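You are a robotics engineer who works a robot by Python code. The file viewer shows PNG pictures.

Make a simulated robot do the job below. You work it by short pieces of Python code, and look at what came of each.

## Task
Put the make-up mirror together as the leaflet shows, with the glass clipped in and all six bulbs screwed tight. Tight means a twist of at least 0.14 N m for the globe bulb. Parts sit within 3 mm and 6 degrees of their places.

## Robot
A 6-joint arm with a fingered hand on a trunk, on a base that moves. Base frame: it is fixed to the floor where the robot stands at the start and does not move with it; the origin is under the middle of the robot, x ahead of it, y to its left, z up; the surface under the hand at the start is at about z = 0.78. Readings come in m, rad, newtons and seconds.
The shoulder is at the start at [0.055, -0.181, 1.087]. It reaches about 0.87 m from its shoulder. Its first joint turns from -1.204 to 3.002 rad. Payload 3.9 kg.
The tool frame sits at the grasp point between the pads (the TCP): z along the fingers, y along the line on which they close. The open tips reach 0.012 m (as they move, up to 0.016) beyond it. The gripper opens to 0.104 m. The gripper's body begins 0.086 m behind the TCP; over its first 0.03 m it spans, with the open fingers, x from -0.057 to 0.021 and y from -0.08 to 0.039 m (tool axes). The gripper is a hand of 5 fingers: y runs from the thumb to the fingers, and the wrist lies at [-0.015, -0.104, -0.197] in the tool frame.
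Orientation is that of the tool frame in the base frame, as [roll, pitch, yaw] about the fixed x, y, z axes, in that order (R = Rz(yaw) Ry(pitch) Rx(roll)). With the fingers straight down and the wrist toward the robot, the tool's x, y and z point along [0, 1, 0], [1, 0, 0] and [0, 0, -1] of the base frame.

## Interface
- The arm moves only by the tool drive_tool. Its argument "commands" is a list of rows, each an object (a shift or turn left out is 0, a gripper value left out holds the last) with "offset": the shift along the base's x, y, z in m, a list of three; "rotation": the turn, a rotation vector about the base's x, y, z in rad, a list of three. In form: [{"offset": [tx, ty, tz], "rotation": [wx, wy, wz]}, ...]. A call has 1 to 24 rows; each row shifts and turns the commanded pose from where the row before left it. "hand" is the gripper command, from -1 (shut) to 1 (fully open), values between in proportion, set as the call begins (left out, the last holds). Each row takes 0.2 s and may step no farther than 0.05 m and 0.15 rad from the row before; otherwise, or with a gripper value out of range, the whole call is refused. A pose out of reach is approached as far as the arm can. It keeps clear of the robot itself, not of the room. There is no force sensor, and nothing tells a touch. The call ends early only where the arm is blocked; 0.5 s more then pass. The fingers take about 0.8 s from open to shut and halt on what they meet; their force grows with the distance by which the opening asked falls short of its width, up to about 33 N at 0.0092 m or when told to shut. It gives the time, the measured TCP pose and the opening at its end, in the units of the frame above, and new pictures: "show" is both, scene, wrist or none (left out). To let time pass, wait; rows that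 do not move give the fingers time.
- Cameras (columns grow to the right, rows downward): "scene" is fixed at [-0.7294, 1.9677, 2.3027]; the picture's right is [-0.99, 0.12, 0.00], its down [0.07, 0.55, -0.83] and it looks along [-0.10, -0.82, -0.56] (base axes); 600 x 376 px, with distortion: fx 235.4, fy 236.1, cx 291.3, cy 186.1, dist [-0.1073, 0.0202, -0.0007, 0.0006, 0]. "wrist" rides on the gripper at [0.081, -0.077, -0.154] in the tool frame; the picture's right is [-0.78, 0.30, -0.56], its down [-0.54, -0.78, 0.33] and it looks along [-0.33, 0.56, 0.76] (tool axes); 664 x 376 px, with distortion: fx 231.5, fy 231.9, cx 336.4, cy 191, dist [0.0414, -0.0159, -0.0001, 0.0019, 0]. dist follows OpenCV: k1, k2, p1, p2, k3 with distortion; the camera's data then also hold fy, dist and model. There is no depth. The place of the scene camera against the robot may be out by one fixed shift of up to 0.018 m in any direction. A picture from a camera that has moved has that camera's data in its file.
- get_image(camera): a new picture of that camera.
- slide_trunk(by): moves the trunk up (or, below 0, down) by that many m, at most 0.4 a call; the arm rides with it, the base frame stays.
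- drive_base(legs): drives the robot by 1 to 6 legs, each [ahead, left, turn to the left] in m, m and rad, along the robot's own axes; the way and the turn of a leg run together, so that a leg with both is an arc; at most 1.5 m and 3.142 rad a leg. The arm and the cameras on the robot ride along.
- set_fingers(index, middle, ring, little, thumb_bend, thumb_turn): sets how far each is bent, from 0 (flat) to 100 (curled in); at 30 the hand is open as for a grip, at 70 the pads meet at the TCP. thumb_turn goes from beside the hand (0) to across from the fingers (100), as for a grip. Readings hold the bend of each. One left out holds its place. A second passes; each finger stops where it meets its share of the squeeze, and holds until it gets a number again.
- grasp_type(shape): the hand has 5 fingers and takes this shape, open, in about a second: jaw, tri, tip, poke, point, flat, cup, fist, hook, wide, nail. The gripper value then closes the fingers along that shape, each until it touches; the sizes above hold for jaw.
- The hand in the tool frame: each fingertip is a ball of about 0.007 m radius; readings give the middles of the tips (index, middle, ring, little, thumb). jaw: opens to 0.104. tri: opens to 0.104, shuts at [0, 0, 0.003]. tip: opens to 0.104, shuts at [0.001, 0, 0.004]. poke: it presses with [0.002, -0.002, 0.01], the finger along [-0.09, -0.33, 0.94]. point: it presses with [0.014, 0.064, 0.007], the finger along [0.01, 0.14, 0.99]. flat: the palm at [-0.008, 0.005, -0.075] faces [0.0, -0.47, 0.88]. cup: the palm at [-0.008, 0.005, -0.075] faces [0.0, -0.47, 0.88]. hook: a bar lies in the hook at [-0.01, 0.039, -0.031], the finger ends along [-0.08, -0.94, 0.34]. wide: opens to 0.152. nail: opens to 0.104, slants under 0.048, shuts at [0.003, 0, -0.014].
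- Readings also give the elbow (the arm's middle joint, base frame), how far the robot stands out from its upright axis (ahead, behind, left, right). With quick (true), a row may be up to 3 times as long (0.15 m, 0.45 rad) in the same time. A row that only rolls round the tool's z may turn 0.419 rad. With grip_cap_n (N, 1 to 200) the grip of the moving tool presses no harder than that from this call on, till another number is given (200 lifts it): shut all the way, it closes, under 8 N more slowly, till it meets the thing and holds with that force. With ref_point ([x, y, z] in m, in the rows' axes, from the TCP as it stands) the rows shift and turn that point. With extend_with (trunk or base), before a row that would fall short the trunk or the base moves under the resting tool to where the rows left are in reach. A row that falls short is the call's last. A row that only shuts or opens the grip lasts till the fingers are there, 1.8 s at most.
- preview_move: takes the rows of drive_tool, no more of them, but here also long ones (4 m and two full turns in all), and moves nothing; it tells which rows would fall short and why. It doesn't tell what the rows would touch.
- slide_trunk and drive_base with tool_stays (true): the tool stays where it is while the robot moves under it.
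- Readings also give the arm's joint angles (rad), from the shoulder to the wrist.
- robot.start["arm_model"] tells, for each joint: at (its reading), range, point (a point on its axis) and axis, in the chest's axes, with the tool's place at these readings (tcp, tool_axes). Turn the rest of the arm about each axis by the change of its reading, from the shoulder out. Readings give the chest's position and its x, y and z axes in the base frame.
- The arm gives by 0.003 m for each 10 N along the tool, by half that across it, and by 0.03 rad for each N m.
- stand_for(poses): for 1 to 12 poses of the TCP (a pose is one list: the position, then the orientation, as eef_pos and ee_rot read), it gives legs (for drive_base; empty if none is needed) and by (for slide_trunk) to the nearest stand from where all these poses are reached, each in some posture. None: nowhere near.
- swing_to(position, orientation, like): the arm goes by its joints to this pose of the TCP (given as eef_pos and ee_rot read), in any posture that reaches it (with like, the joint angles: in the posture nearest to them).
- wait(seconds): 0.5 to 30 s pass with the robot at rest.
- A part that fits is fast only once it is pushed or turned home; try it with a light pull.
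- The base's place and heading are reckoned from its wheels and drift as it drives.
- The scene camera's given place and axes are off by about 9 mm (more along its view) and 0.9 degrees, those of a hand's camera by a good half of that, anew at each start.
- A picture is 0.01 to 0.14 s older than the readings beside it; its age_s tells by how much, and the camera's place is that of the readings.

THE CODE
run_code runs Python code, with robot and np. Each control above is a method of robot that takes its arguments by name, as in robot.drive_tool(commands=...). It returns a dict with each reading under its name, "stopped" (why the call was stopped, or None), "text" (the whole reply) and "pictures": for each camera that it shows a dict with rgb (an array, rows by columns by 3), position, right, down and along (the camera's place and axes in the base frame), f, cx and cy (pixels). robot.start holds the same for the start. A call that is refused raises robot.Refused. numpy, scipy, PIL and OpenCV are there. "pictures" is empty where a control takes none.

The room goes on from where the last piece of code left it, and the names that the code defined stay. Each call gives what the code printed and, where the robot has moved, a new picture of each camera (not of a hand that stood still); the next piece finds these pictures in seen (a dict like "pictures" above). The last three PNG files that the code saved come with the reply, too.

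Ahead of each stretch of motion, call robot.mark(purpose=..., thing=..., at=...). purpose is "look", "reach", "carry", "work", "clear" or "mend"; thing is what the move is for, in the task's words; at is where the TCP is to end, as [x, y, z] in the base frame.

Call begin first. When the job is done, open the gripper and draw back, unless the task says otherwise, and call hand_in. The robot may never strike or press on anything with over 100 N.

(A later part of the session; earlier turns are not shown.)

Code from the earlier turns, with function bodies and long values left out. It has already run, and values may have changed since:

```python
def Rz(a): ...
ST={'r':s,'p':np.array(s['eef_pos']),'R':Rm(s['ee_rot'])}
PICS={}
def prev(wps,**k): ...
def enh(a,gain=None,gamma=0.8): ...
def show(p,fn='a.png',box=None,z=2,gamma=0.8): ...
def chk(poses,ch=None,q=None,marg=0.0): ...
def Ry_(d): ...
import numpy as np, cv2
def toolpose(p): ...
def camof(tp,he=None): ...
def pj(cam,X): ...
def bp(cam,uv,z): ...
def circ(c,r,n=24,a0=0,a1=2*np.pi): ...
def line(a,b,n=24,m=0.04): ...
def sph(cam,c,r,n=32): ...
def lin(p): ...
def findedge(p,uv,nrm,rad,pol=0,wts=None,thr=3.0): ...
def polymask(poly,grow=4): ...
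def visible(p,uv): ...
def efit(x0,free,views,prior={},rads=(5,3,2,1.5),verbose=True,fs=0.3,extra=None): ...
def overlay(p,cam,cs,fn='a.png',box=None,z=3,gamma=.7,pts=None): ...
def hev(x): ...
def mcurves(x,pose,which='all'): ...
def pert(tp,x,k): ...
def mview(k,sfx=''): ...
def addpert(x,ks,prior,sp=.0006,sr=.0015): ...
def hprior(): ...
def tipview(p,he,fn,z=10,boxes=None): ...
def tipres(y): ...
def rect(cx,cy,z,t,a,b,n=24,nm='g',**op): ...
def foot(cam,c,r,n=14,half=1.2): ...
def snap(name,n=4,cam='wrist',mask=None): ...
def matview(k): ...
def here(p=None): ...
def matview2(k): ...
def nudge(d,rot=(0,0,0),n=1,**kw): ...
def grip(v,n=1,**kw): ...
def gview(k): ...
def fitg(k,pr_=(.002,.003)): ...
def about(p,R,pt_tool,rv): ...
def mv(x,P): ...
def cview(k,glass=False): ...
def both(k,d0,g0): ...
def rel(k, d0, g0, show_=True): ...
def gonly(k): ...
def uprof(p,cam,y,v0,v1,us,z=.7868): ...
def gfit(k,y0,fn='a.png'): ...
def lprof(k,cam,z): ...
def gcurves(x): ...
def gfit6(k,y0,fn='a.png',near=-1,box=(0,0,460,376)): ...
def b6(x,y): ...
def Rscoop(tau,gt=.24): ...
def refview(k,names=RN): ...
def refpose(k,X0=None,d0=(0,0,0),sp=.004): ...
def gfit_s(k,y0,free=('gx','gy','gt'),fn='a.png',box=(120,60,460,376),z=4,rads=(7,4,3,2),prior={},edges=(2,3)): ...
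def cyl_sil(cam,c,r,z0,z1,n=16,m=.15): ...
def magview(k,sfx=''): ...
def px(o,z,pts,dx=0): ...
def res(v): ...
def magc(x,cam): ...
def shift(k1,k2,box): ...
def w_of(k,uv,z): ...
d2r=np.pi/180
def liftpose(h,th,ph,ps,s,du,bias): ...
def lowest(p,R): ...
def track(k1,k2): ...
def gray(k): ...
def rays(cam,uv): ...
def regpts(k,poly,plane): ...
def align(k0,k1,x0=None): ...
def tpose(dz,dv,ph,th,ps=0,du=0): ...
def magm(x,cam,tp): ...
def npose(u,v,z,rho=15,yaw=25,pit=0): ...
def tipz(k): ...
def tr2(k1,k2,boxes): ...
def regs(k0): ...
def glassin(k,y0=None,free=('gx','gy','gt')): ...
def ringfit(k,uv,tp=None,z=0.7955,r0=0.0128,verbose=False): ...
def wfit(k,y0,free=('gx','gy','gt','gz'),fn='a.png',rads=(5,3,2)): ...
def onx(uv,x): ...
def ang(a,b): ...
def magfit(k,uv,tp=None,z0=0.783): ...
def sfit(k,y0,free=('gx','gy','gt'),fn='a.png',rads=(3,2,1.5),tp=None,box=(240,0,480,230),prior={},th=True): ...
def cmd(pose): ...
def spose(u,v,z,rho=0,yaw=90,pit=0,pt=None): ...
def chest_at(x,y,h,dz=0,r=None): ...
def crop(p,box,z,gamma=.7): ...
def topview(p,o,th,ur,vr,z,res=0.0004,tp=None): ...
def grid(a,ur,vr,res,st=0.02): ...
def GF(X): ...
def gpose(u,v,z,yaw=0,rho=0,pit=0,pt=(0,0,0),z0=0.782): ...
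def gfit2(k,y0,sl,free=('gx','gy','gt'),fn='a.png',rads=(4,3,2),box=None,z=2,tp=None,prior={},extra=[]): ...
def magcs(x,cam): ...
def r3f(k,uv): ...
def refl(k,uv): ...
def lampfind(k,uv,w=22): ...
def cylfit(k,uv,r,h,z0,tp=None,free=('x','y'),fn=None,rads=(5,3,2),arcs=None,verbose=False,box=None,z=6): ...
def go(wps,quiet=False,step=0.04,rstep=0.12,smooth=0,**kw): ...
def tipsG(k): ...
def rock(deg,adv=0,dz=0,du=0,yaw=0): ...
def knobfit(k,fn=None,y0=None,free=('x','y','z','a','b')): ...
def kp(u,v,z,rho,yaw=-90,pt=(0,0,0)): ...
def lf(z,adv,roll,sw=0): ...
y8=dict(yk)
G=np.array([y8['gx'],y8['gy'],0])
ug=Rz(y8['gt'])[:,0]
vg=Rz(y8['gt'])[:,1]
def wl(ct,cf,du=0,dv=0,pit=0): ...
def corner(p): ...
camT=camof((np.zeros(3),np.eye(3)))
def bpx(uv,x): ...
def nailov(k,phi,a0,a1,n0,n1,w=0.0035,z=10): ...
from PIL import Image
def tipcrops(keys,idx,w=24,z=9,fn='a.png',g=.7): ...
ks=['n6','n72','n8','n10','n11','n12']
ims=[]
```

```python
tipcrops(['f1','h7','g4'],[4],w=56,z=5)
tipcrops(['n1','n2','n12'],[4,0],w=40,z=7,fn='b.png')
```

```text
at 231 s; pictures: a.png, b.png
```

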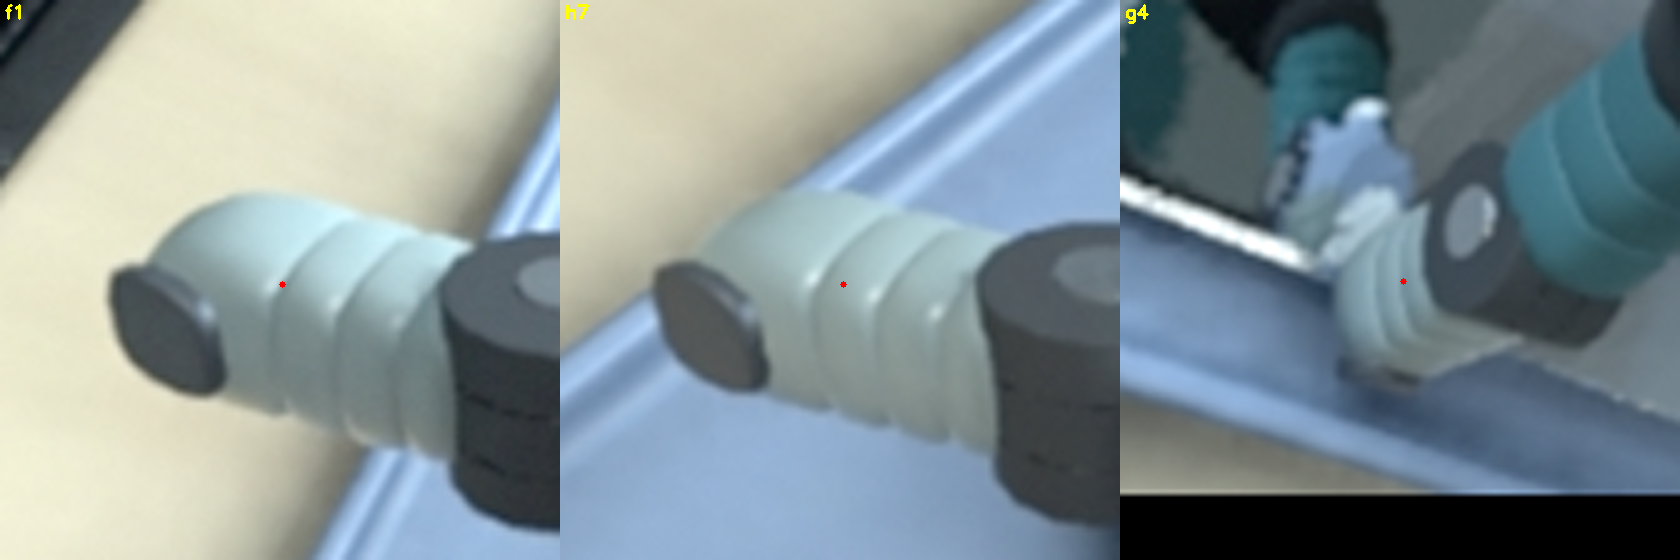

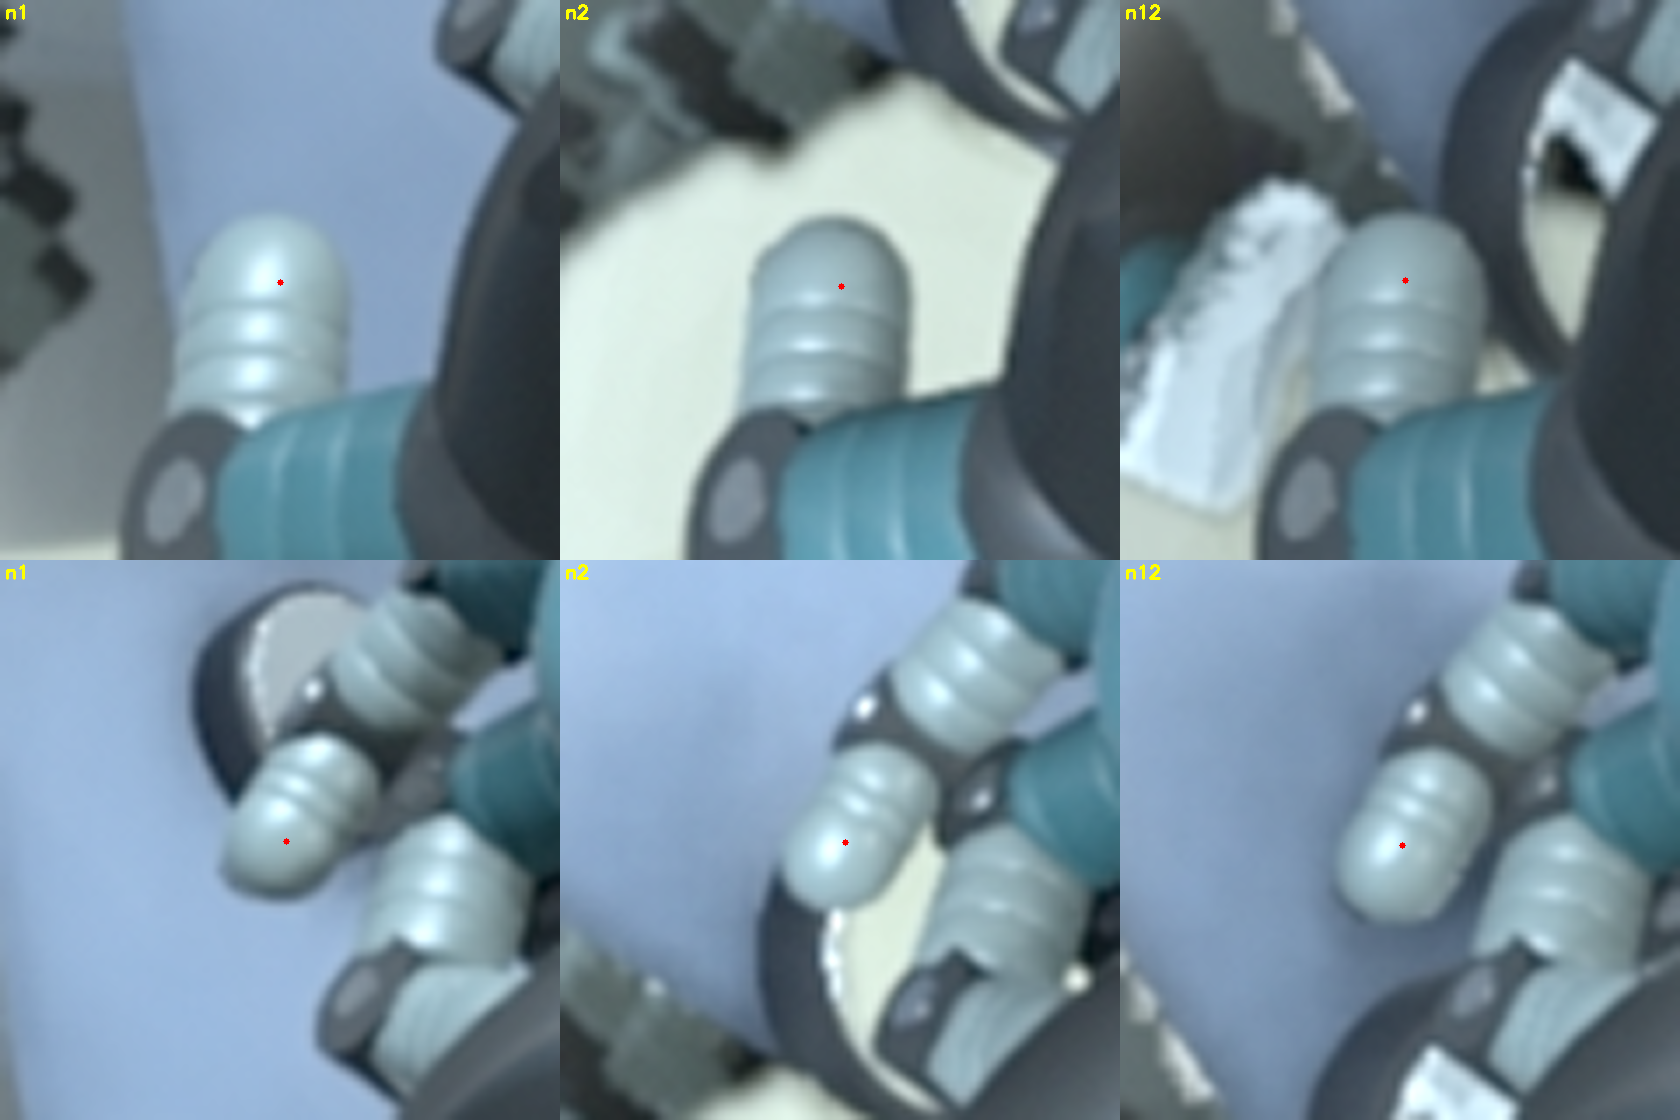

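```python
p=snap('p0')
ur=(-0.16,0.26); vr=(-0.22,0.2); res=0.0004
a=topview(p,G,y8['gt'],ur,vr,0.787,res); Image.fromarray(grid(a,ur,vr,res)).save('a.png')
tipsG('p0'); print(y8)
print(np.array(PICS['n5']['r']['fingertips'])*1000, np.array(PICS['n4']['r']['fingertips'])*1000, np.array(PICS['n3']['r']['fingertips'])*1000,np.array(PICS['n2']['r']['fingertips'])*1000,np.array(PICS['f1']['r']['fingertips'])*1000)
```

```text
p0 5 tcp [0.6146 0.5829 0.8021] err mm [3.4858 2.3207 5.3034] rot err [ 0.0072 -0.0431  0.0015]
p0 [[73.5, -40.2, 8.2], [78.5, -58.4, 6.9], [75.2, -74.3, 7.8], [-60.5, -47.0, 37.7]]
{'W': np.float64(0.14571690644350963), 'xf': np.float64(0.14582259104146594), 'xn': np.float64(-0.18589647586065236), 'rx': 0.116, 'ry': 0.0715, 'sy': np.float64(0.11452745832793088), 'sx': np.float64(0.0984614412940839), 'sr': np.float64(0.012002895429112755), 'sh': np.float64(0.017857800654010676), 'hr': np.float64(0.007133943238367109), 'hz': np.float64(0.016567114912908316), 'px': np.float64(0.12365639159637265), 'py': np.float64(0.04223014272998803), 'pr': np.float64(0.002446692905615637), 'ph': np.float64(0.006910463784900304), 'mx': np.float64(-0.1588636052731509), 'mr': np.float64(0.00405971725861998), 'mh': 0.003, 'kx': np.float64(-0.16202879510297957), 'ky': np.float64(-0.06309565796647623), 'kr': np.float64(0.0013447344249261526), 'kh': 0.006, 'ox': np.float64(0.7168420061292163), 'oy': np.float64(-0.059524204243025305), 'oz': np.float64(0.8011539103830958), 'th': np.float64(0.099879660083815), 'h0': np.float64(-0.0007193852009053661), 'h1': np.float64(-0.002075011619788342), 'h2': np.float64(0.002895755728485993), 'h3': np.float64(0.007884029199726908), 'h4': np.float64(0.005153132530241431), 'h5': np.float64(-0.0015463909429157907), 'm1_0': np.float64(-0.0007082772489489048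), 'm1_1': np.float64(-0.00016053565213703004), 'm1_2': np.float64(0.0003019888106322998), 'm1_3': np.float64(0.0004011365454605236), 'm1_4': np.float64(0.0005836282289448598), 'm1_5': np.float64(0.0004436873159805599), 'leaf1_0': np.float64(0.00041693671790012435), 'leaf1_1': np.float64(0.00013423555221402713), 'leaf1_2': np.float64(-0.00047151508021502054), 'leaf1_3': np.float64(-0.00011026971626187384), 'leaf1_4': np.float64(-0.00041504086655359715), 'leaf1_5': np.float64(-0.0006986667564784878), 'w0_0': np.float64(0.00015583703640996318), 'w0_1': np.float64(2.5145926645055163e-05), 'w0_2': np.float64(0.00012582735746223796), 'w0_3': np.float64(0.00027089465574234154), 'w0_4': np.float64(-0.0002747850490524785), 'w0_5': np.float64(-0.0001058846116434566), 'gx': np.float64(0.6004408677468116), 'gy': np.float64(0.6273331091300207), 'gz': np.float64(0.7871363336789132), 'gt': np.float64(0.2265999008263815), 'gw': np.float64(0.06986490518321783), 'gl': np.float64(0.11458372986838893), 'cz': np.float64(0.7948707350259272), 'cr': np.float64(0.013123299106069325), 'c1x': np.float64(0.7256819988095146), 'c1y': np.float64(0.5993148682116565), 'c2x': np.float64(0.6431334324513819), 'c2y': np.float64(0.5938939207558386), 'c3x': np.float64(0.5016742889448532), 'c3y': np.float64(0.6815195840855724), 'nx': np.float64(0.6036336287743531), 'ny': np.float64(0.6913381702128644), 'nz': np.float64(0.8006125575480975), 'nr': np.float64(0.01220383280825061), 'ax': 0.6599, 'ay': 0.3894, 'az': 0.7955, 'ar': 0.021, 'bz': np.float64(-1.0076037636824904), 'br': np.float64(0.2544290960350691), 'b3x': np.float64(1.6083675240760245), 'b3y': np.float64(-0.24142252367667472), 'b4x': np.float64(2.757667983402403), 'b4y': np.float64(0.29418173348361026), 'mat1_0': np.float64(-0.00018972730531457844),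 'mat1_1': np.float64(-0.00032033702844954417), 'mat1_2': np.float64(0.00024263903611543666), 'mat1_3': np.float64(-0.0005244701716546655), 'mat1_4': np.float64(0.0004694222386090383), 'mat1_5': np.float64(1.5560800249128126e-05), 'g1_0': np.float64(0.00010205859857041619), 'g1_1': np.float64(0.00048671835061786474), 'g1_2': np.float64(0.00013341138723711645), 'g1_3': np.float64(0.0005712428664264858), 'g1_4': np.float64(-0.0009262607337477013), 'g1_5': np.float64(0.0005085438041374998), 'g2_0': np.float64(8.419597400551744e-05), 'g2_1': np.float64(-0.00012011887864552932), 'g2_2': np.float64(-0.00040682351678332696), 'g2_3': np.float64(-0.00023356332210440676), 'g2_4': np.float64(0.0012351281855527325), 'g2_5': np.float64(-0.0003269965539391027), 'ga': 0.0, 'gb': 0.0, 'pol': -1, 'tk': np.float64(0.003743858359115778)}
[[  1.3  27.  -13.5]
 [-11.1  97.8 -12.9]
 [-32.1  91.4 -18.3]
 [-52.1  72.5 -33.4]
 [  1.1 -28.1 -14.8]] [[  1.3  27.  -13.5]
 [ -9.6  71.4  -5.1]
 [-29.8  60.8  -9.9]
 [-43.4  41.9 -22.5]
 [  1.1 -28.1 -14.8]] [[  1.9  27.7 -13. ]
 [-11.   18.2 -15.8]
 [-27.1  10.9 -21.3]
 [-38.4   7.1 -33.5]
 [  1.1 -28.1 -14.8]] [[  1.4  26.9 -13.9]
 [ -8.9  -4.2 -46.8]
 [-25.4  -6.9 -55.3]
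 [-35.7  -7.7 -62.3]
 [  0.8 -27.4 -15. ]] [[  7.2  70.3  -3.5]
 [ -9.1  -4.2  -8.2]
 [-25.  -10.5 -18.4]
 [-30.8 -13.8 -48.9]
 [ 99.7 -42.1 -53.5]]
at 231 s; pictures: a.png
```

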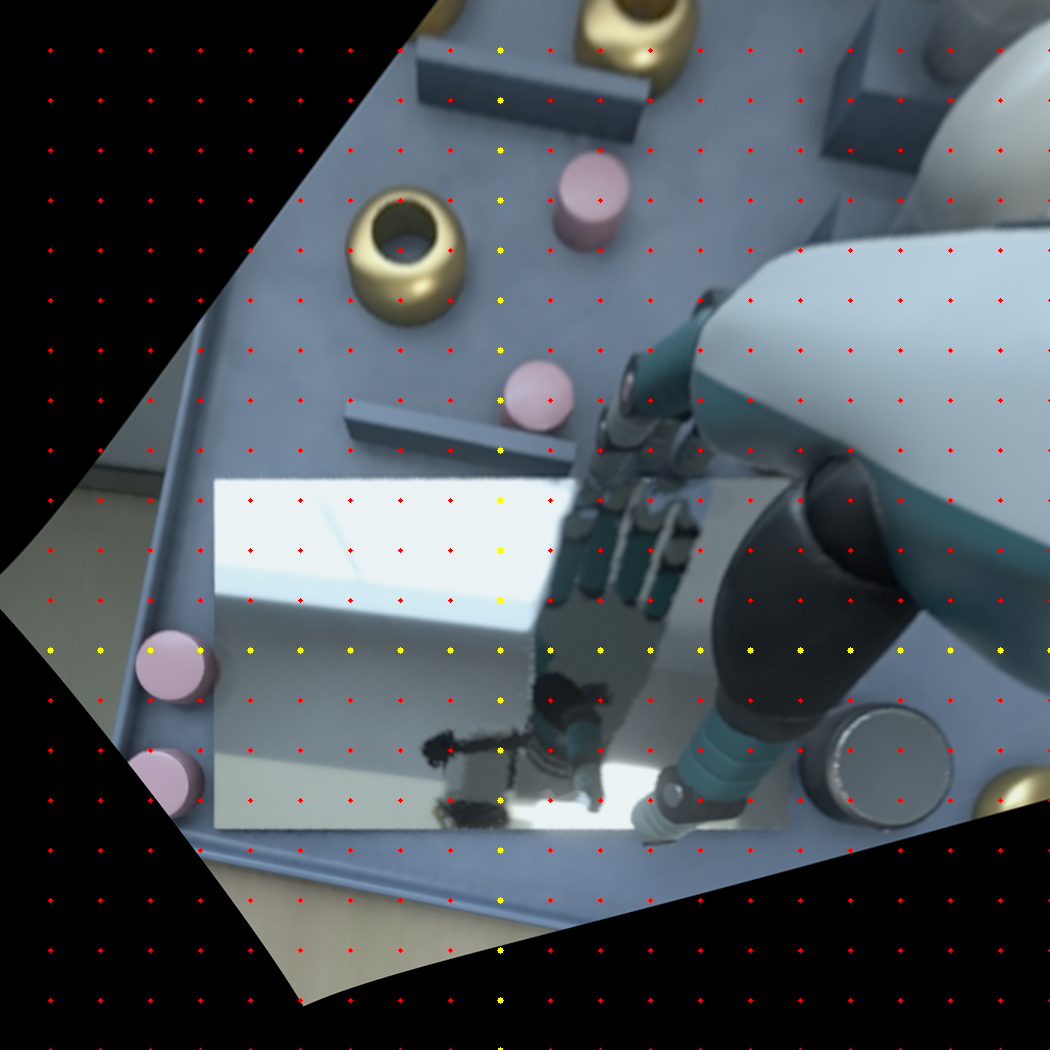

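```python
piv=G+(-0.072)*ug+0.115*vg
def rotabout(p,R,c,a):
    return c+Rz(a)@(p-c),Rz(a)@R
p0=ST['p']+[0,0,0.007]; R0=ST['R']
w=[(p0-0.002*ug,R0)]
for a,d in ((-0.06,0.005),(-0.13,0.007),(-0.195,0.008)):
    q,R=rotabout(p0,R0,piv,a); w.append((q-d*ug,R))
prev(w)
robot.mark(purpose='work',thing='glass: draw it against the tray rim',at=w[-1][0].tolist())
go(w,step=0.012)
p=snap('p1'); tipsG('p1')
a=topview(p,G,y8['gt'],ur,vr,0.787,res); Image.fromarray(grid(a,ur,vr,res)).save('a.png')
```

```text
4 every row is in reach
fingertips at the last pose, as now bent (base frame): [[0.644, 0.57, 0.79], [0.649, 0.553, 0.789], [0.647, 0.536, 0.79], [0.649, 0.519, 0.809], [0.512, 0.559, 0.826]]
t 233.2 pos [0.5771, 0.5623, 0.8065] rot [-2.888, -0.067, 1.589] gap 0.132 q [0.41, 0.326, 0.0, 1.623, 0.347, -1.58, 0.136] stopped None
  err mm [3.4 1.5 2.7] rad [ 0.    -0.022  0.004]
p1 5 tcp [0.5785 0.5649 0.8055] err mm [4.7957 4.1095 1.6445] rot err [ 0.0046 -0.0215  0.0009]
p1 [[36.1, -64.1, 9.9], [31.3, -80.1, 7.9], [31.0, -96.7, 10.4], [-103.1, -43.3, 46.0]]
at 233 s; pictures: scene, wrist, a.png
```

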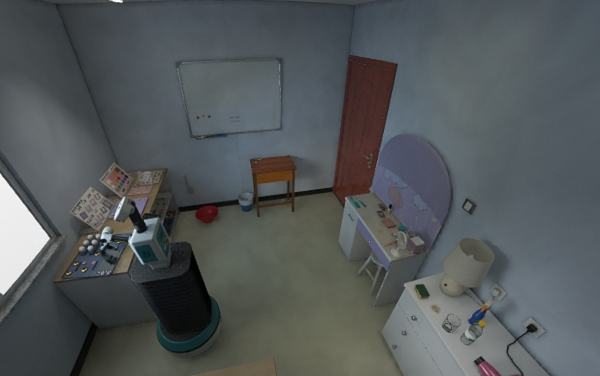

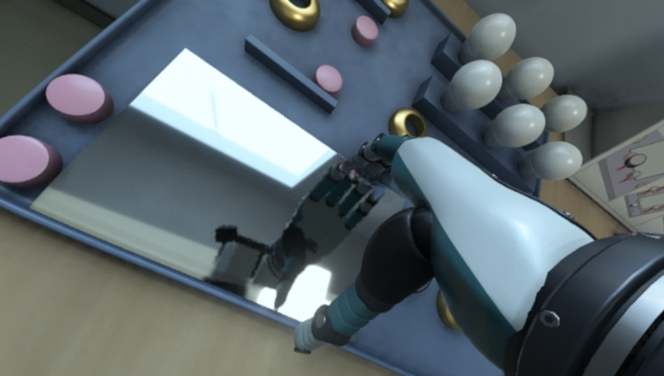

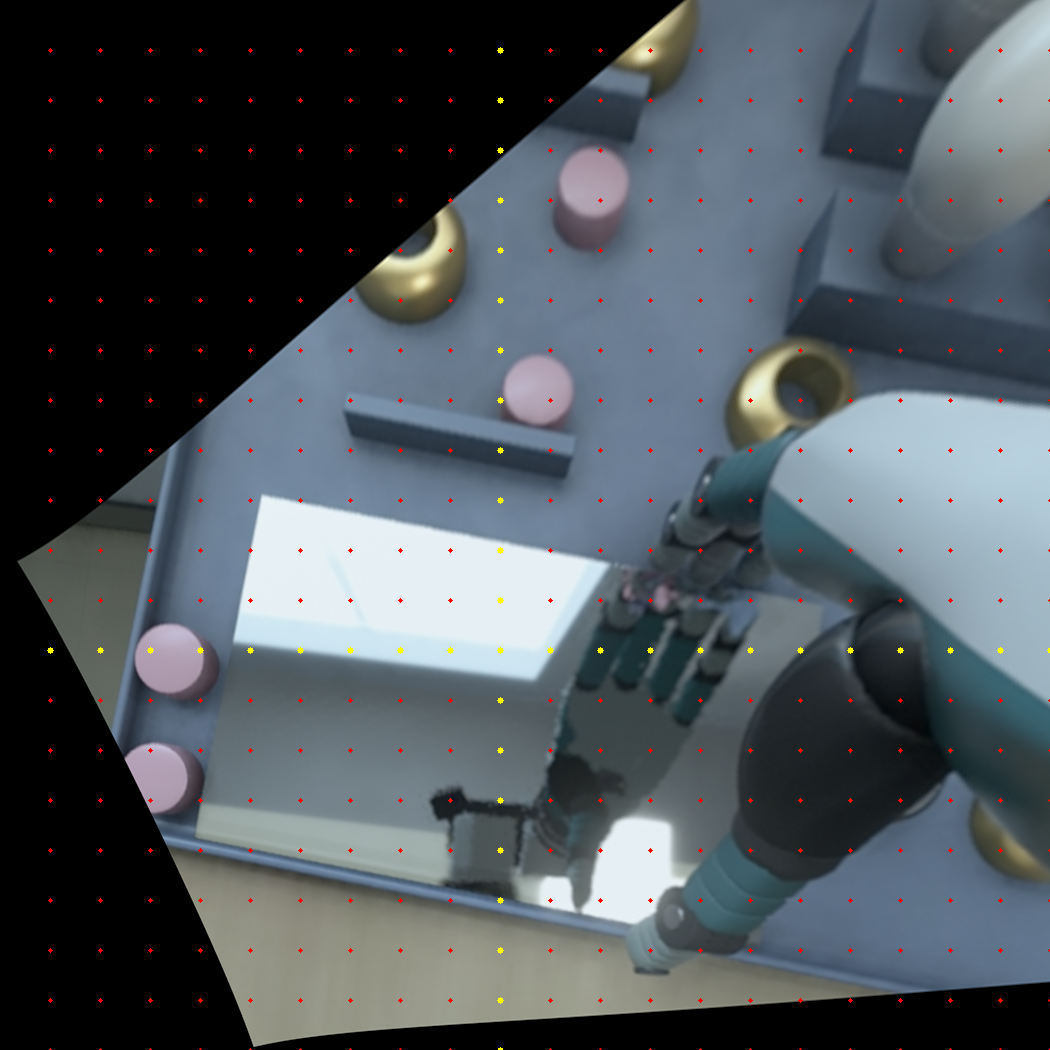

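```python
y0=dict(y8); c=G+(-0.025)*ug+(-0.0055)*vg; y0.update(gx=c[0],gy=c[1],gt=y8['gt']-0.19)
y9=wfit('p1',y0,rads=(8,5,3,2))
print({k:round(float(y9[k]),4) for k in ('gx','gy','gt','gz')})
```

```text
n 150 med|r| 0.08 rms 0.306
  gx=573.57(0.05) gy=617.61(0.08) gt=31.72(0.74) gz=786.63(0.13)
[[75.0, -47.0, 7.1], [73.4, -63.7, 5.1], [76.3, -80.1, 7.6], [-65.6, -53.6, 43.2]]
{'gx': 0.5736, 'gy': 0.6176, 'gt': 0.0317, 'gz': 0.7866}
at 233 s; pictures: a.png
```

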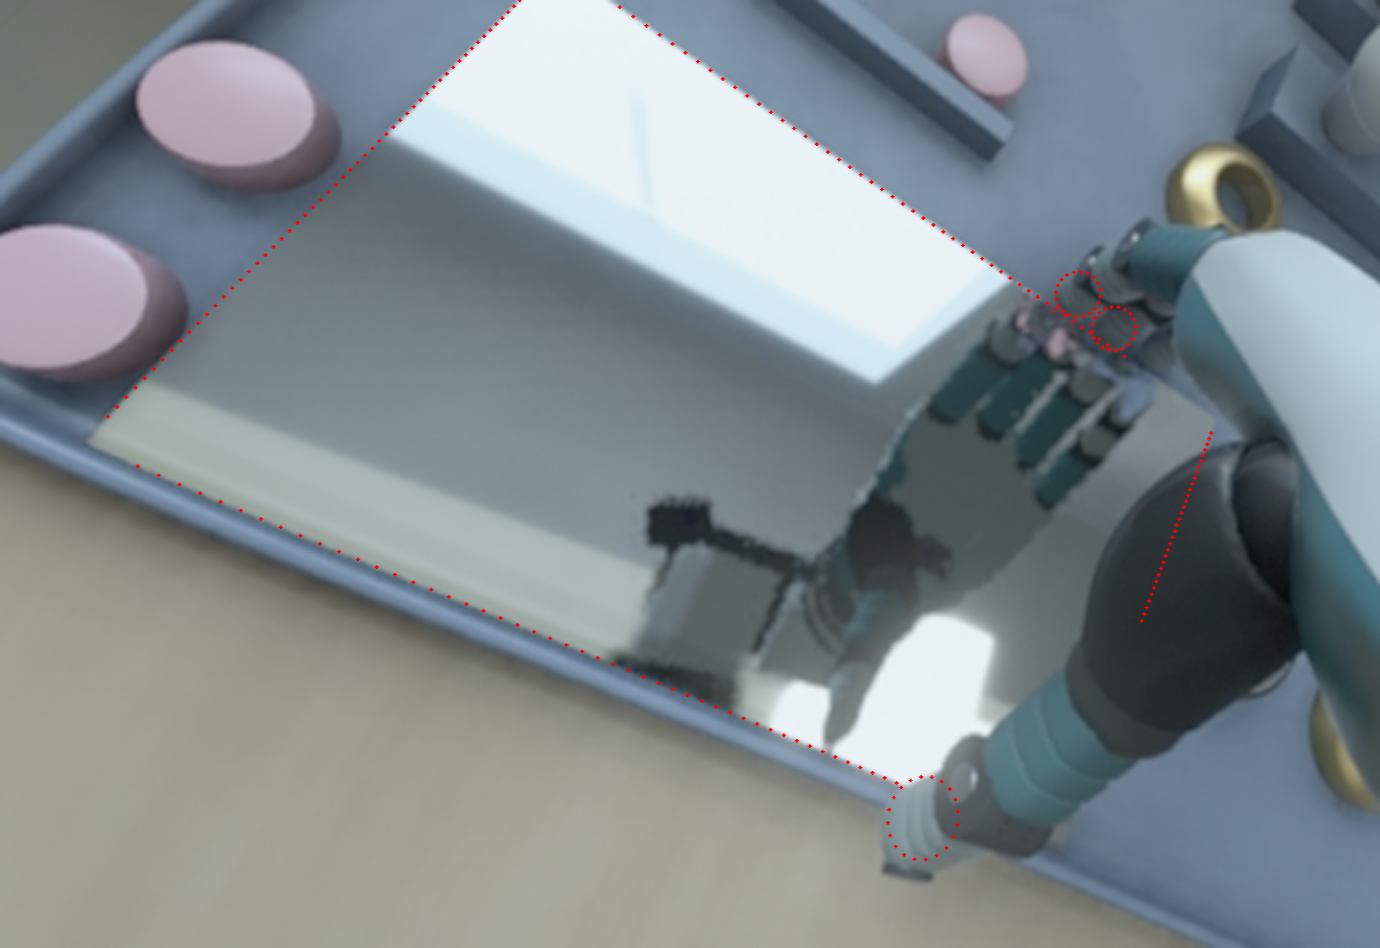

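```python
y8=dict(y9); G=np.array([y8['gx'],y8['gy'],0]); ug=Rz(y8['gt'])[:,0]; vg=Rz(y8['gt'])[:,1]
ZM=0.7835
IT=np.array([0.0013,0.027,-0.0135])
up=(ST['p']+[0.006,0,0.02],ST['R'])
hov=gpose(0.083,-0.014,0.052,0,3,0,IT,ZM)
low=gpose(0.083,-0.014,0.010,0,3,0,IT,ZM)
def arc(th,rho,off=(0.007,0.008),v=-0.014,pt=IT):
    t=th*d2r; e=np.array([np.cos(t),np.sin(t)]); n=np.array([-np.sin(t),np.cos(t)])
    q=np.array([-0.07,0])+(0.14+off[0])*e+off[1]*n
    return gpose(q[0],v,q[1],0,rho,0,pt,ZM)
prev([up,hov,low,arc(12,12),arc(40,0,(-.015,-.008)),arc(75,-15,(-.015,-.008))],step=0.05,rstep=.15)
print(low[0],hov[0])
```

```text
11 every row is in reach
fingertips at the last pose, as now bent (base frame): [[0.587, 0.61, 0.883], [0.587, 0.594, 0.882], [0.591, 0.577, 0.885], [0.59, 0.561, 0.905], [0.447, 0.599, 0.92]]
[0.6308 0.6041 0.7786] [0.6308 0.6041 0.8206]
at 233 s; pictures: scene, wrist
```

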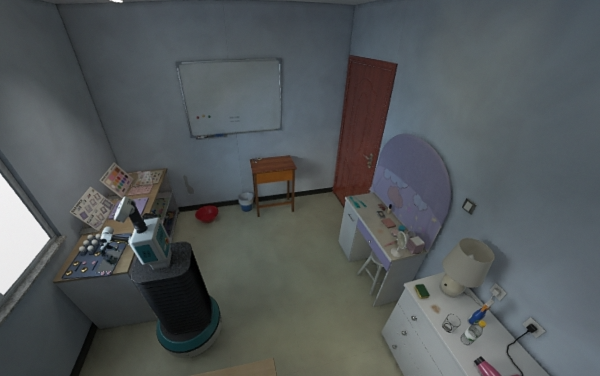

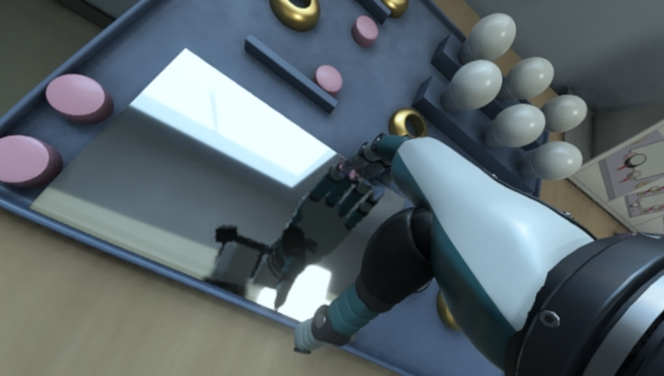

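```python
robot.mark(purpose='reach',thing='glass: index nail at its far edge',at=low[0].tolist())
go([up,hov],step=0.03,hand=0.4)
r=robot.grasp_type(shape='nail'); ST['r']=r
grip(-0.23,n=3)
r=robot.set_fingers(middle=0,ring=0,little=0,thumb_bend=33,thumb_turn=20); ST['r']=r; print(r['bend'],r['fingertips'])
p=snap('p2'); tipsG('p2'); show(p,z=2,gamma=.7)
```

```text
t 234.6 pos [0.6321, 0.6043, 0.8201] rot [3.087, -0.001, 1.602] gap 0.1053 q [0.394, 0.168, 0.0, 1.639, 0.103, -1.283, 0.096] stopped None
  err mm [ 1.3  0.2 -0.5] rad [ 0.001 -0.002 -0.001]
t 237.4 pos [0.6324, 0.6047, 0.8199] rot [3.088, -0.003, 1.602] gap 0.0413 q [0.396, 0.166, 0.0, 1.637, 0.103, -1.283, 0.096] stopped None
  tips [[0.0011, 0.0271, -0.0141], [-0.0089, -0.0042, -0.0467], [-0.0251, -0.0065, -0.0549], [-0.0362, -0.0082, -0.063], [0.0004, -0.0279, -0.0155]] [65.0, 93.0, 95.0, 96.0, 43.0, 100.0]
[63.0, 79.0, 81.0, 83.0, 34.0, 97.0] [[0.0035, 0.0287, -0.013], [-0.0107, 0.007, -0.0235], [-0.0272, 0.0021, -0.0314], [-0.0374, -0.0019, -0.0406], [0.0154, -0.0479, 0.0026]]
p2 5 tcp [0.6332 0.607  0.8179] err mm [ 2.4273  2.8672 -2.7096] rot err [0.0073 0.0007 0.0001]
p2 [[87.2, -9.1, 49.1], [65.0, -23.4, 58.3], [59.7, -39.9, 65.8], [11.6, 2.9, 29.6]]
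at 239 s; pictures: scene, wrist, a.png
```

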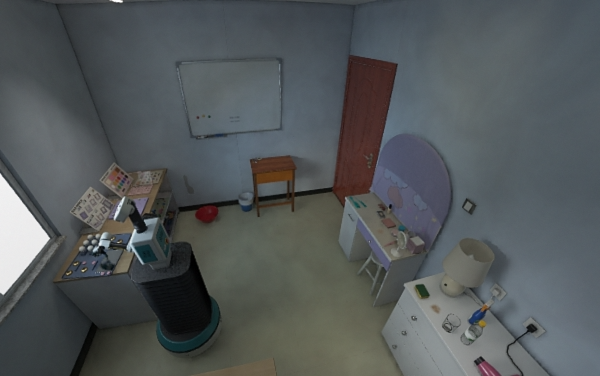

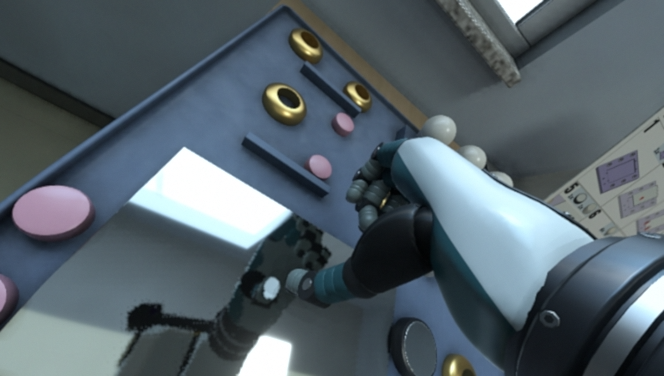

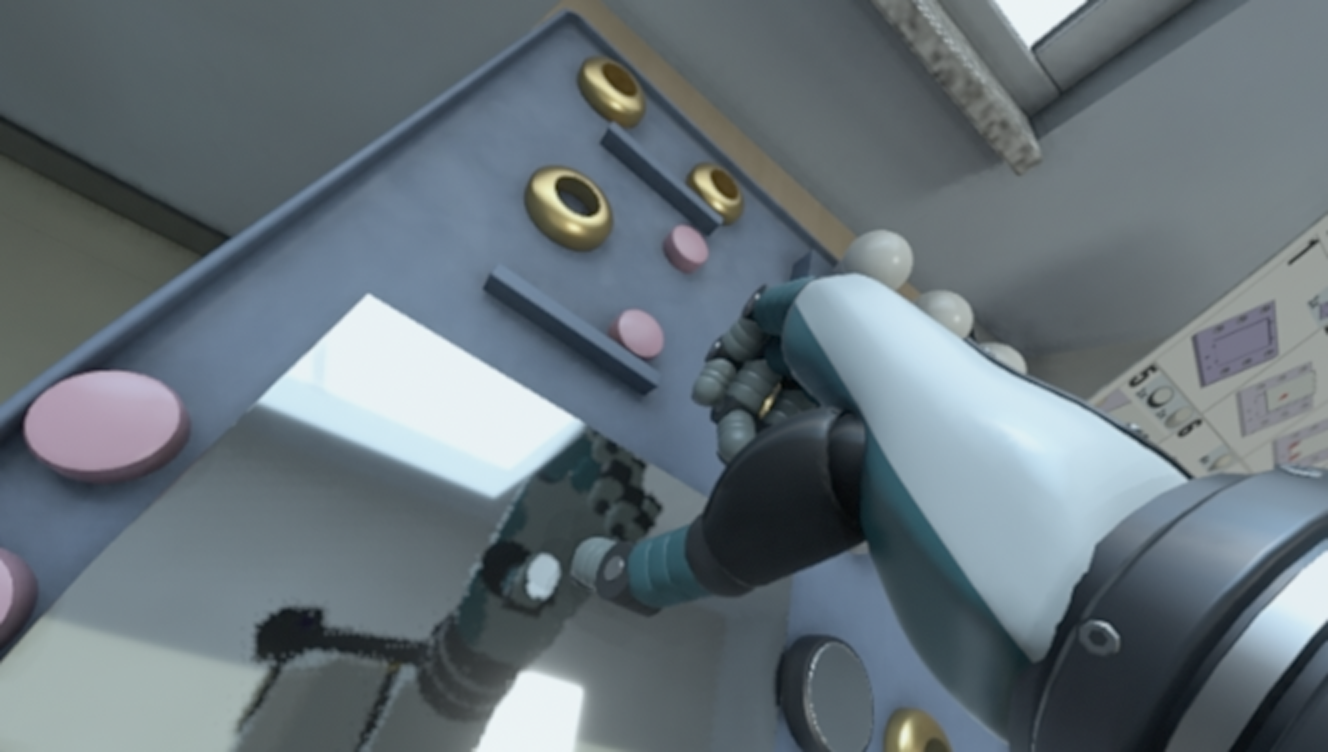

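```python
for i in range(4):
    r=robot.set_fingers(middle=0,ring=0,little=0,thumb_bend=33,thumb_turn=20); ST['r']=r; print(r['bend'],r['fingertips'])
    if max(r['bend'][1:4])<8 and r['bend'][5]<30: break
p=snap('p3'); tipsG('p3'); show(p,z=2,gamma=.7)
```

```text
[64.0, 54.0, 58.0, 67.0, 34.0, 69.0] [[0.0026, 0.0266, -0.0136], [-0.0108, 0.0343, -0.0047], [-0.027, 0.0287, -0.0109], [-0.0399, 0.0213, -0.0235], [0.0461, -0.0564, -0.0052]]
[65.0, 20.0, 26.0, 42.0, 32.0, 33.0] [[0.0012, 0.0279, -0.0128], [-0.0104, 0.0774, -0.0059], [-0.0289, 0.0676, -0.0091], [-0.0466, 0.0478, -0.0216], [0.0889, -0.0441, -0.0374]]
[65.0, 8.0, 10.0, 7.0, 34.0, 21.0] [[0.0012, 0.0279, -0.0128], [-0.0111, 0.0959, -0.0117], [-0.0327, 0.0869, -0.0157], [-0.0519, 0.0717, -0.0327], [0.099, -0.038, -0.0519]]
[65.0, 1.0, 0.0, 0.0, 34.0, 21.0] [[0.0012, 0.0279, -0.0128], [-0.0106, 0.1058, -0.0186], [-0.0332, 0.0967, -0.024], [-0.0534, 0.0772, -0.0381], [0.099, -0.038, -0.0519]]
p3 5 tcp [0.6332 0.607  0.8179] err mm [ 2.4304  2.847  -2.6977] rot err [ 0.0073  0.0007 -0.    ]
p3 [[86.5, -11.4, 48.8], [164.0, -23.3, 58.6], [154.6, -45.9, 63.3], [18.6, 86.1, 85.2]]
at 244 s; pictures: scene, wrist, a.png
```

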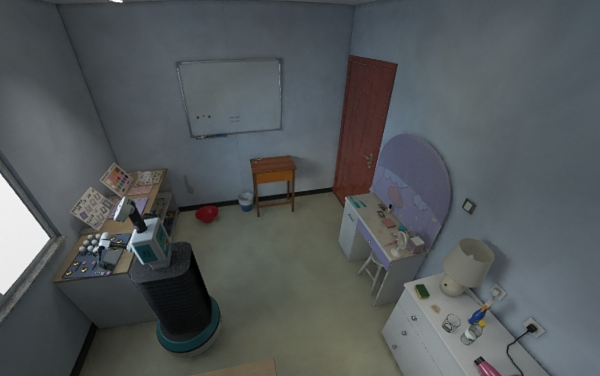

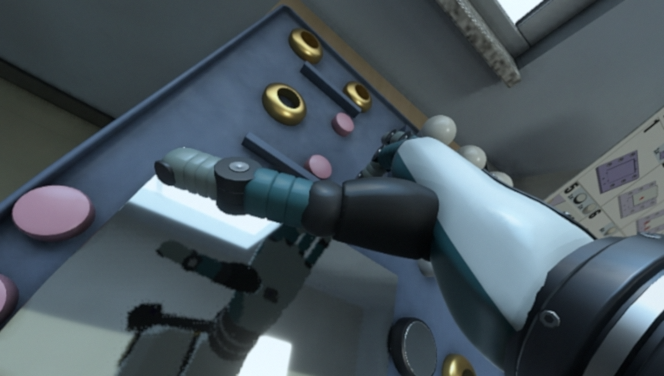

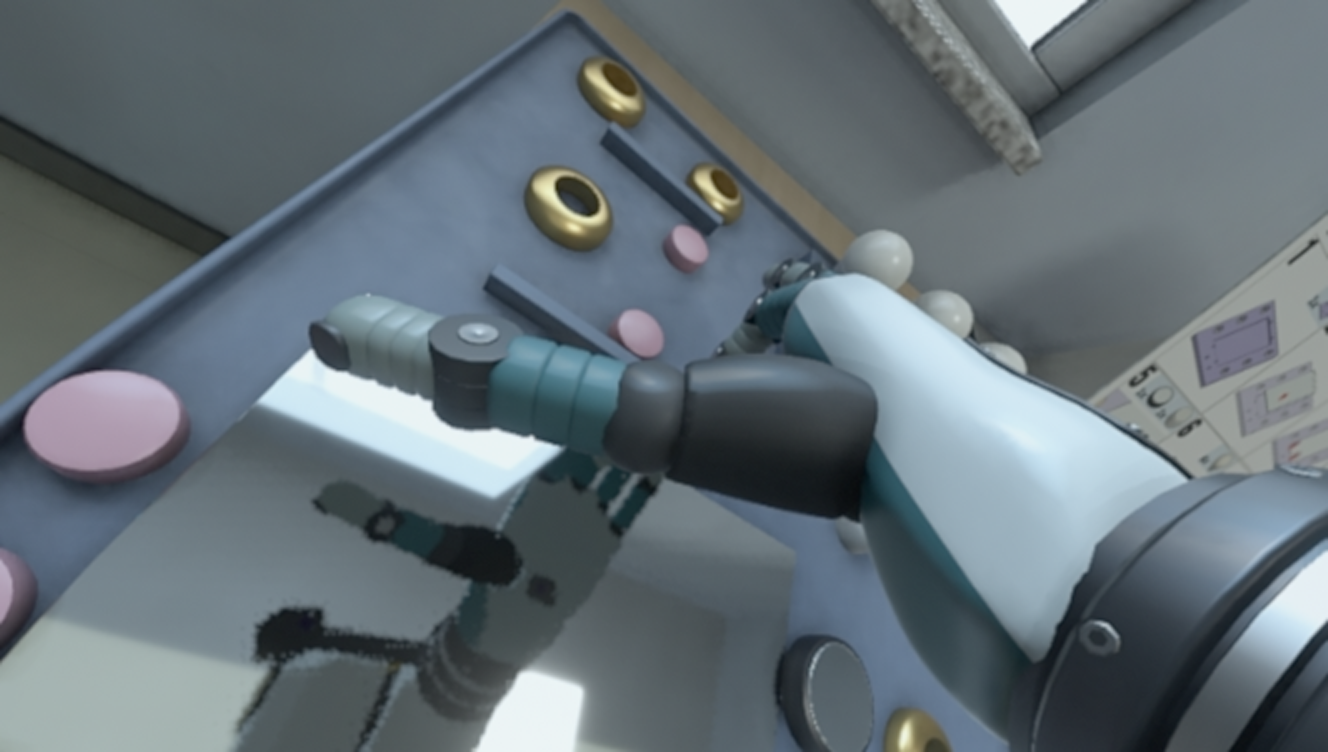

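```python
for i in range(2):
    r=robot.set_fingers(thumb_bend=0,thumb_turn=62); ST['r']=r; print(r['bend'],r['fingertips'])
    if r['bend'][5]>56 and r['bend'][4]<6: break
p=snap('p4'); tipsG('p4'); show(p,z=2,gamma=.7)
```

```text
[65.0, 0.0, 0.0, 0.0, 3.0, 55.0] [[0.0012, 0.0279, -0.0128], [-0.0105, 0.1061, -0.0194], [-0.0334, 0.0984, -0.0243], [-0.054, 0.0757, -0.0368], [0.0628, -0.075, -0.0241]]
[65.0, 0.0, 0.0, 0.0, 8.0, 64.0] [[0.0012, 0.0279, -0.0128], [-0.0105, 0.1061, -0.0194], [-0.0334, 0.0984, -0.0243], [-0.054, 0.0757, -0.0368], [0.0573, -0.0773, -0.0222]]
p4 5 tcp [0.6332 0.607  0.8179] err mm [ 2.4304  2.847  -2.6977] rot err [ 0.0073  0.0007 -0.    ]
p4 [[86.5, -11.4, 48.8], [164.2, -23.2, 59.4], [156.3, -46.1, 63.7], [-19.1, 44.6, 53.1]]
at 246 s; pictures: scene, wrist, a.png
```

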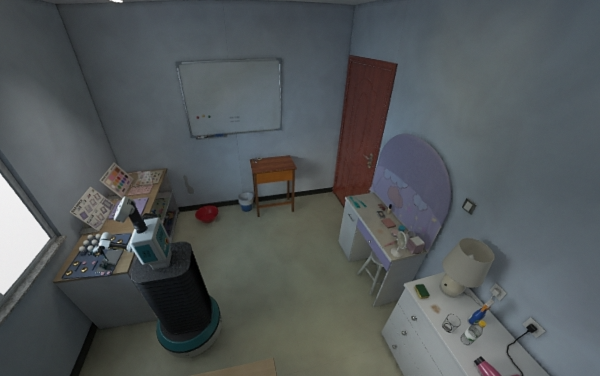

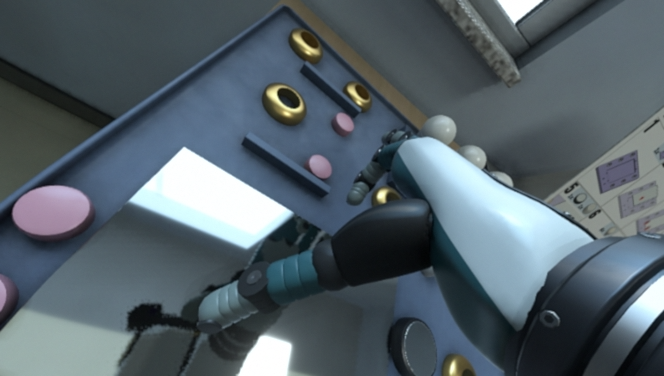

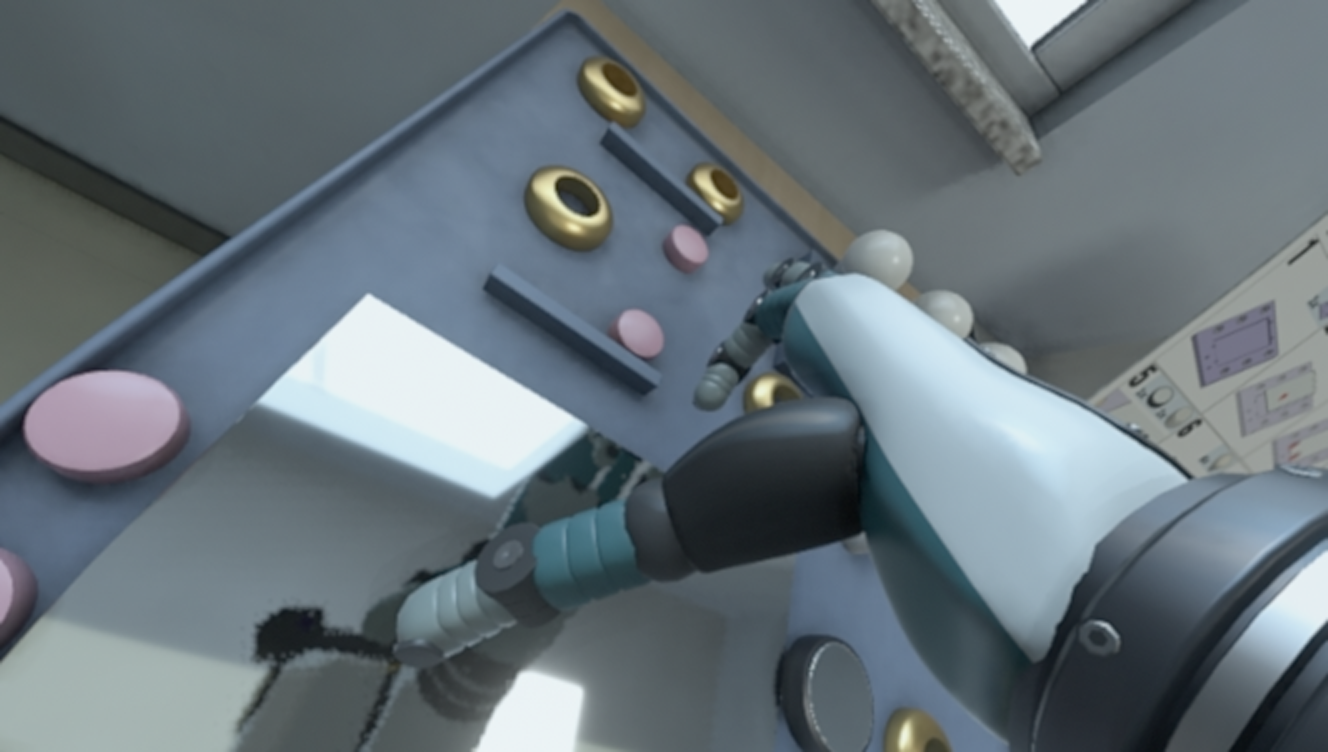

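```python
r=robot.set_fingers(thumb_bend=3,thumb_turn=50); ST['r']=r; print(r['bend'],r['fingertips'])
OFF=np.array([0.0024,0.0028,-0.0015])
def sp(u,z,rho=2,pit=3,v=-0.014,yaw=0):
    p,R=gpose(u,v,z,yaw,rho,pit,IT,ZM); return p-OFF,R
go([sp(0.084,0.011)],step=0.022)
p=snap('p5'); tipsG('p5'); show(p,z=2,gamma=.7); print(ST['r']['fingertips'])
```

```text
[65.0, 0.0, 0.0, 0.0, 5.0, 48.0] [[0.0012, 0.0279, -0.0128], [-0.0105, 0.1061, -0.0194], [-0.0334, 0.0984, -0.0243], [-0.054, 0.0757, -0.0368], [0.0713, -0.0724, -0.0303]]
t 247.6 pos [0.6306, 0.6018, 0.7825] rot [3.104, -0.053, 1.601] gap 0.1075 q [0.368, 0.192, 0.0, 1.553, 0.176, -1.185, 0.105] stopped None
  err mm [ 1.5 -0.3  1. ] rad [ 0.001 -0.003 -0.002]
p5 5 tcp [0.6325 0.6043 0.7817] err mm [3.4388 2.2157 0.1409] rot err [ 0.0063 -0.0009 -0.0002]
p5 [[85.9, -14.8, 12.2], [163.8, -27.0, 20.9], [156.0, -50.2, 24.1], [-14.9, 54.4, 30.1]]
[[0.0012, 0.0279, -0.0128], [-0.0105, 0.1061, -0.0194], [-0.0334, 0.0984, -0.0243], [-0.054, 0.0757, -0.0368], [0.0713, -0.0724, -0.0303]]
at 248 s; pictures: scene, wrist, a.png
```

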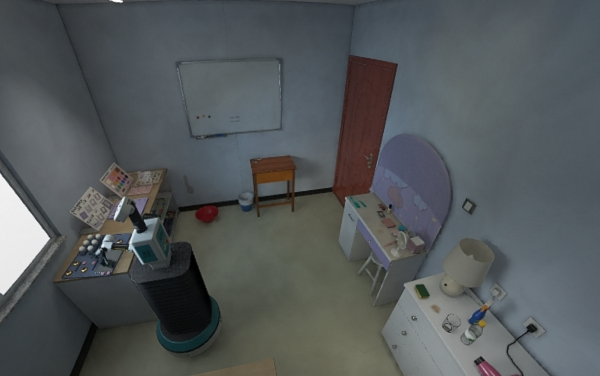

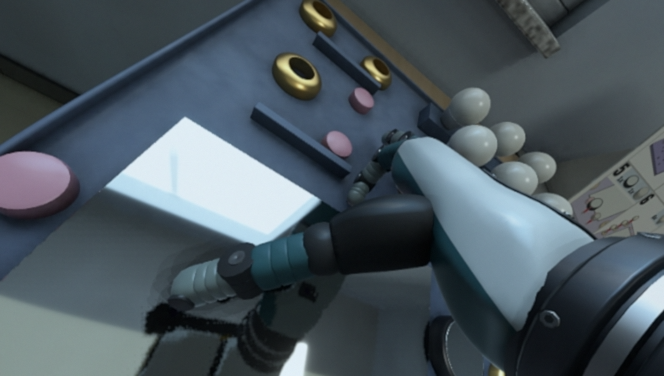

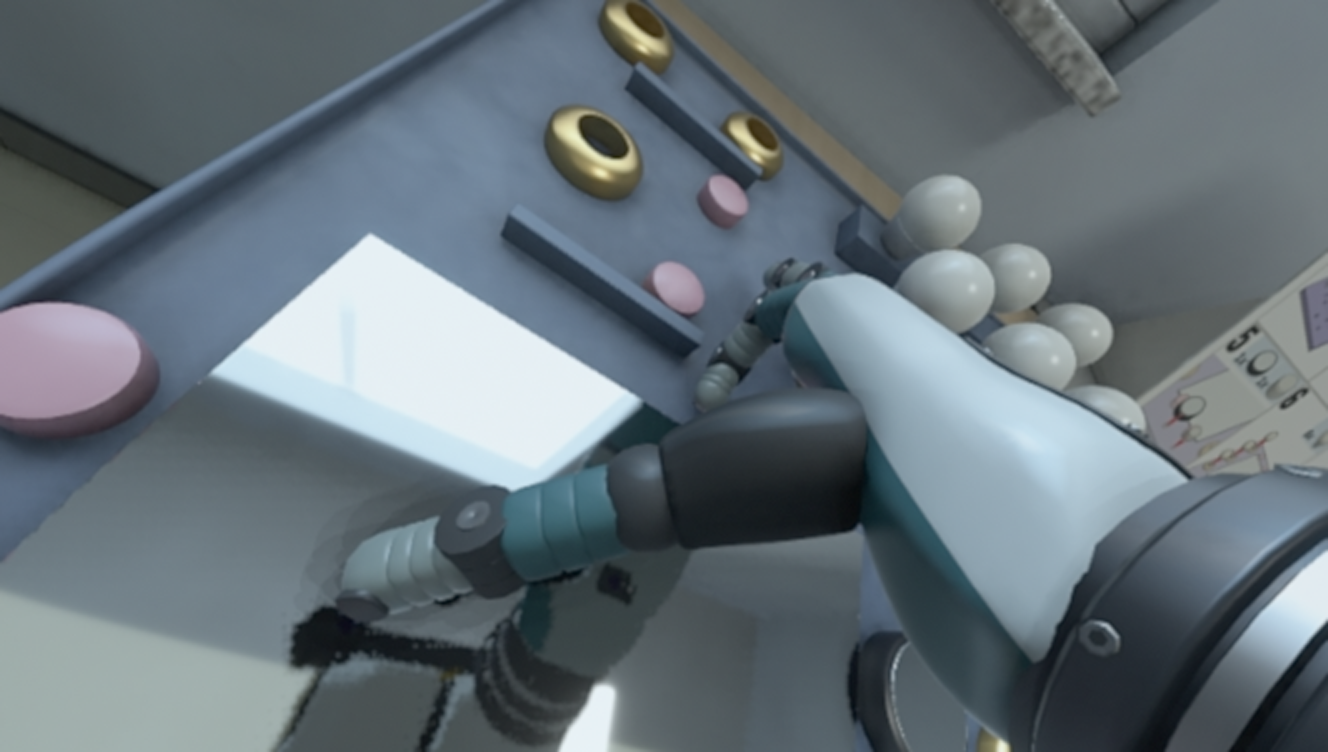

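```python
robot.mark(purpose='work',thing='glass: get the nail under its far edge',at=sp(0.068,0.002)[0].tolist())
go([sp(0.083,0.002)],step=0.006)
p=snap('p6'); tipsG('p6'); print(ST['r']['fingertips'],ST['r']['bend'])
go([sp(0.068,0.002)],step=0.005)
p=snap('p7'); tipsG('p7'); print(ST['r']['fingertips'],ST['r']['bend'])
Image.fromarray(np.hstack([crop(PICS[k],(150,90,450,290),3) for k in ('p6','p7')])).save('a.png')
```

```text
t 248.2 pos [0.6315, 0.6021, 0.7765] rot [3.097, -0.054, 1.603] gap 0.107 q [0.363, 0.187, 0.0, 1.538, 0.171, -1.155, 0.101] stopped None
  err mm [3.4 0.  4. ] rad [ 0.002 -0.01  -0.   ]
p6 5 tcp [0.631 0.605 0.775] err mm [2.8621 2.9105 2.4608] rot err [ 0.0062 -0.0091 -0.0027]
p6 [[83.5, -13.2, 6.8], [162.1, -26.6, 15.1], [154.1, -49.7, 18.3], [-16.6, 55.3, 22.8]]
[[0.0022, 0.0272, -0.0139], [-0.0105, 0.1061, -0.0194], [-0.0334, 0.0984, -0.0243], [-0.054, 0.0757, -0.0368], [0.0713, -0.0724, -0.0303]] [65.0, 0.0, 0.0, 0.0, 5.0, 48.0]
t 249.1 pos [0.6182, 0.602, 0.7772] rot [3.095, -0.054, 1.606] gap 0.1099 q [0.316, 0.195, 0.0, 1.602, 0.175, -1.171, 0.113] stopped None
  err mm [5.1 0.4 4.7] rad [ 0.002 -0.012  0.003]
p7 5 tcp [0.6169 0.6038 0.7759] err mm [3.8481 2.2363 3.3463] rot err [ 0.0054 -0.0095 -0.0006]
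p7 [[72.1, -14.4, 8.0], [148.0, -27.0, 16.0], [140.1, -50.2, 19.2], [-30.8, 54.5, 23.6]]
[[0.0016, 0.0298, -0.0141], [-0.0105, 0.1061, -0.0194], [-0.0334, 0.0984, -0.0243], [-0.054, 0.0757, -0.0368], [0.0713, -0.0724, -0.0303]] [61.0, 0.0, 0.0, 0.0, 5.0, 48.0]
at 249 s; pictures: scene, wrist, a.png
```

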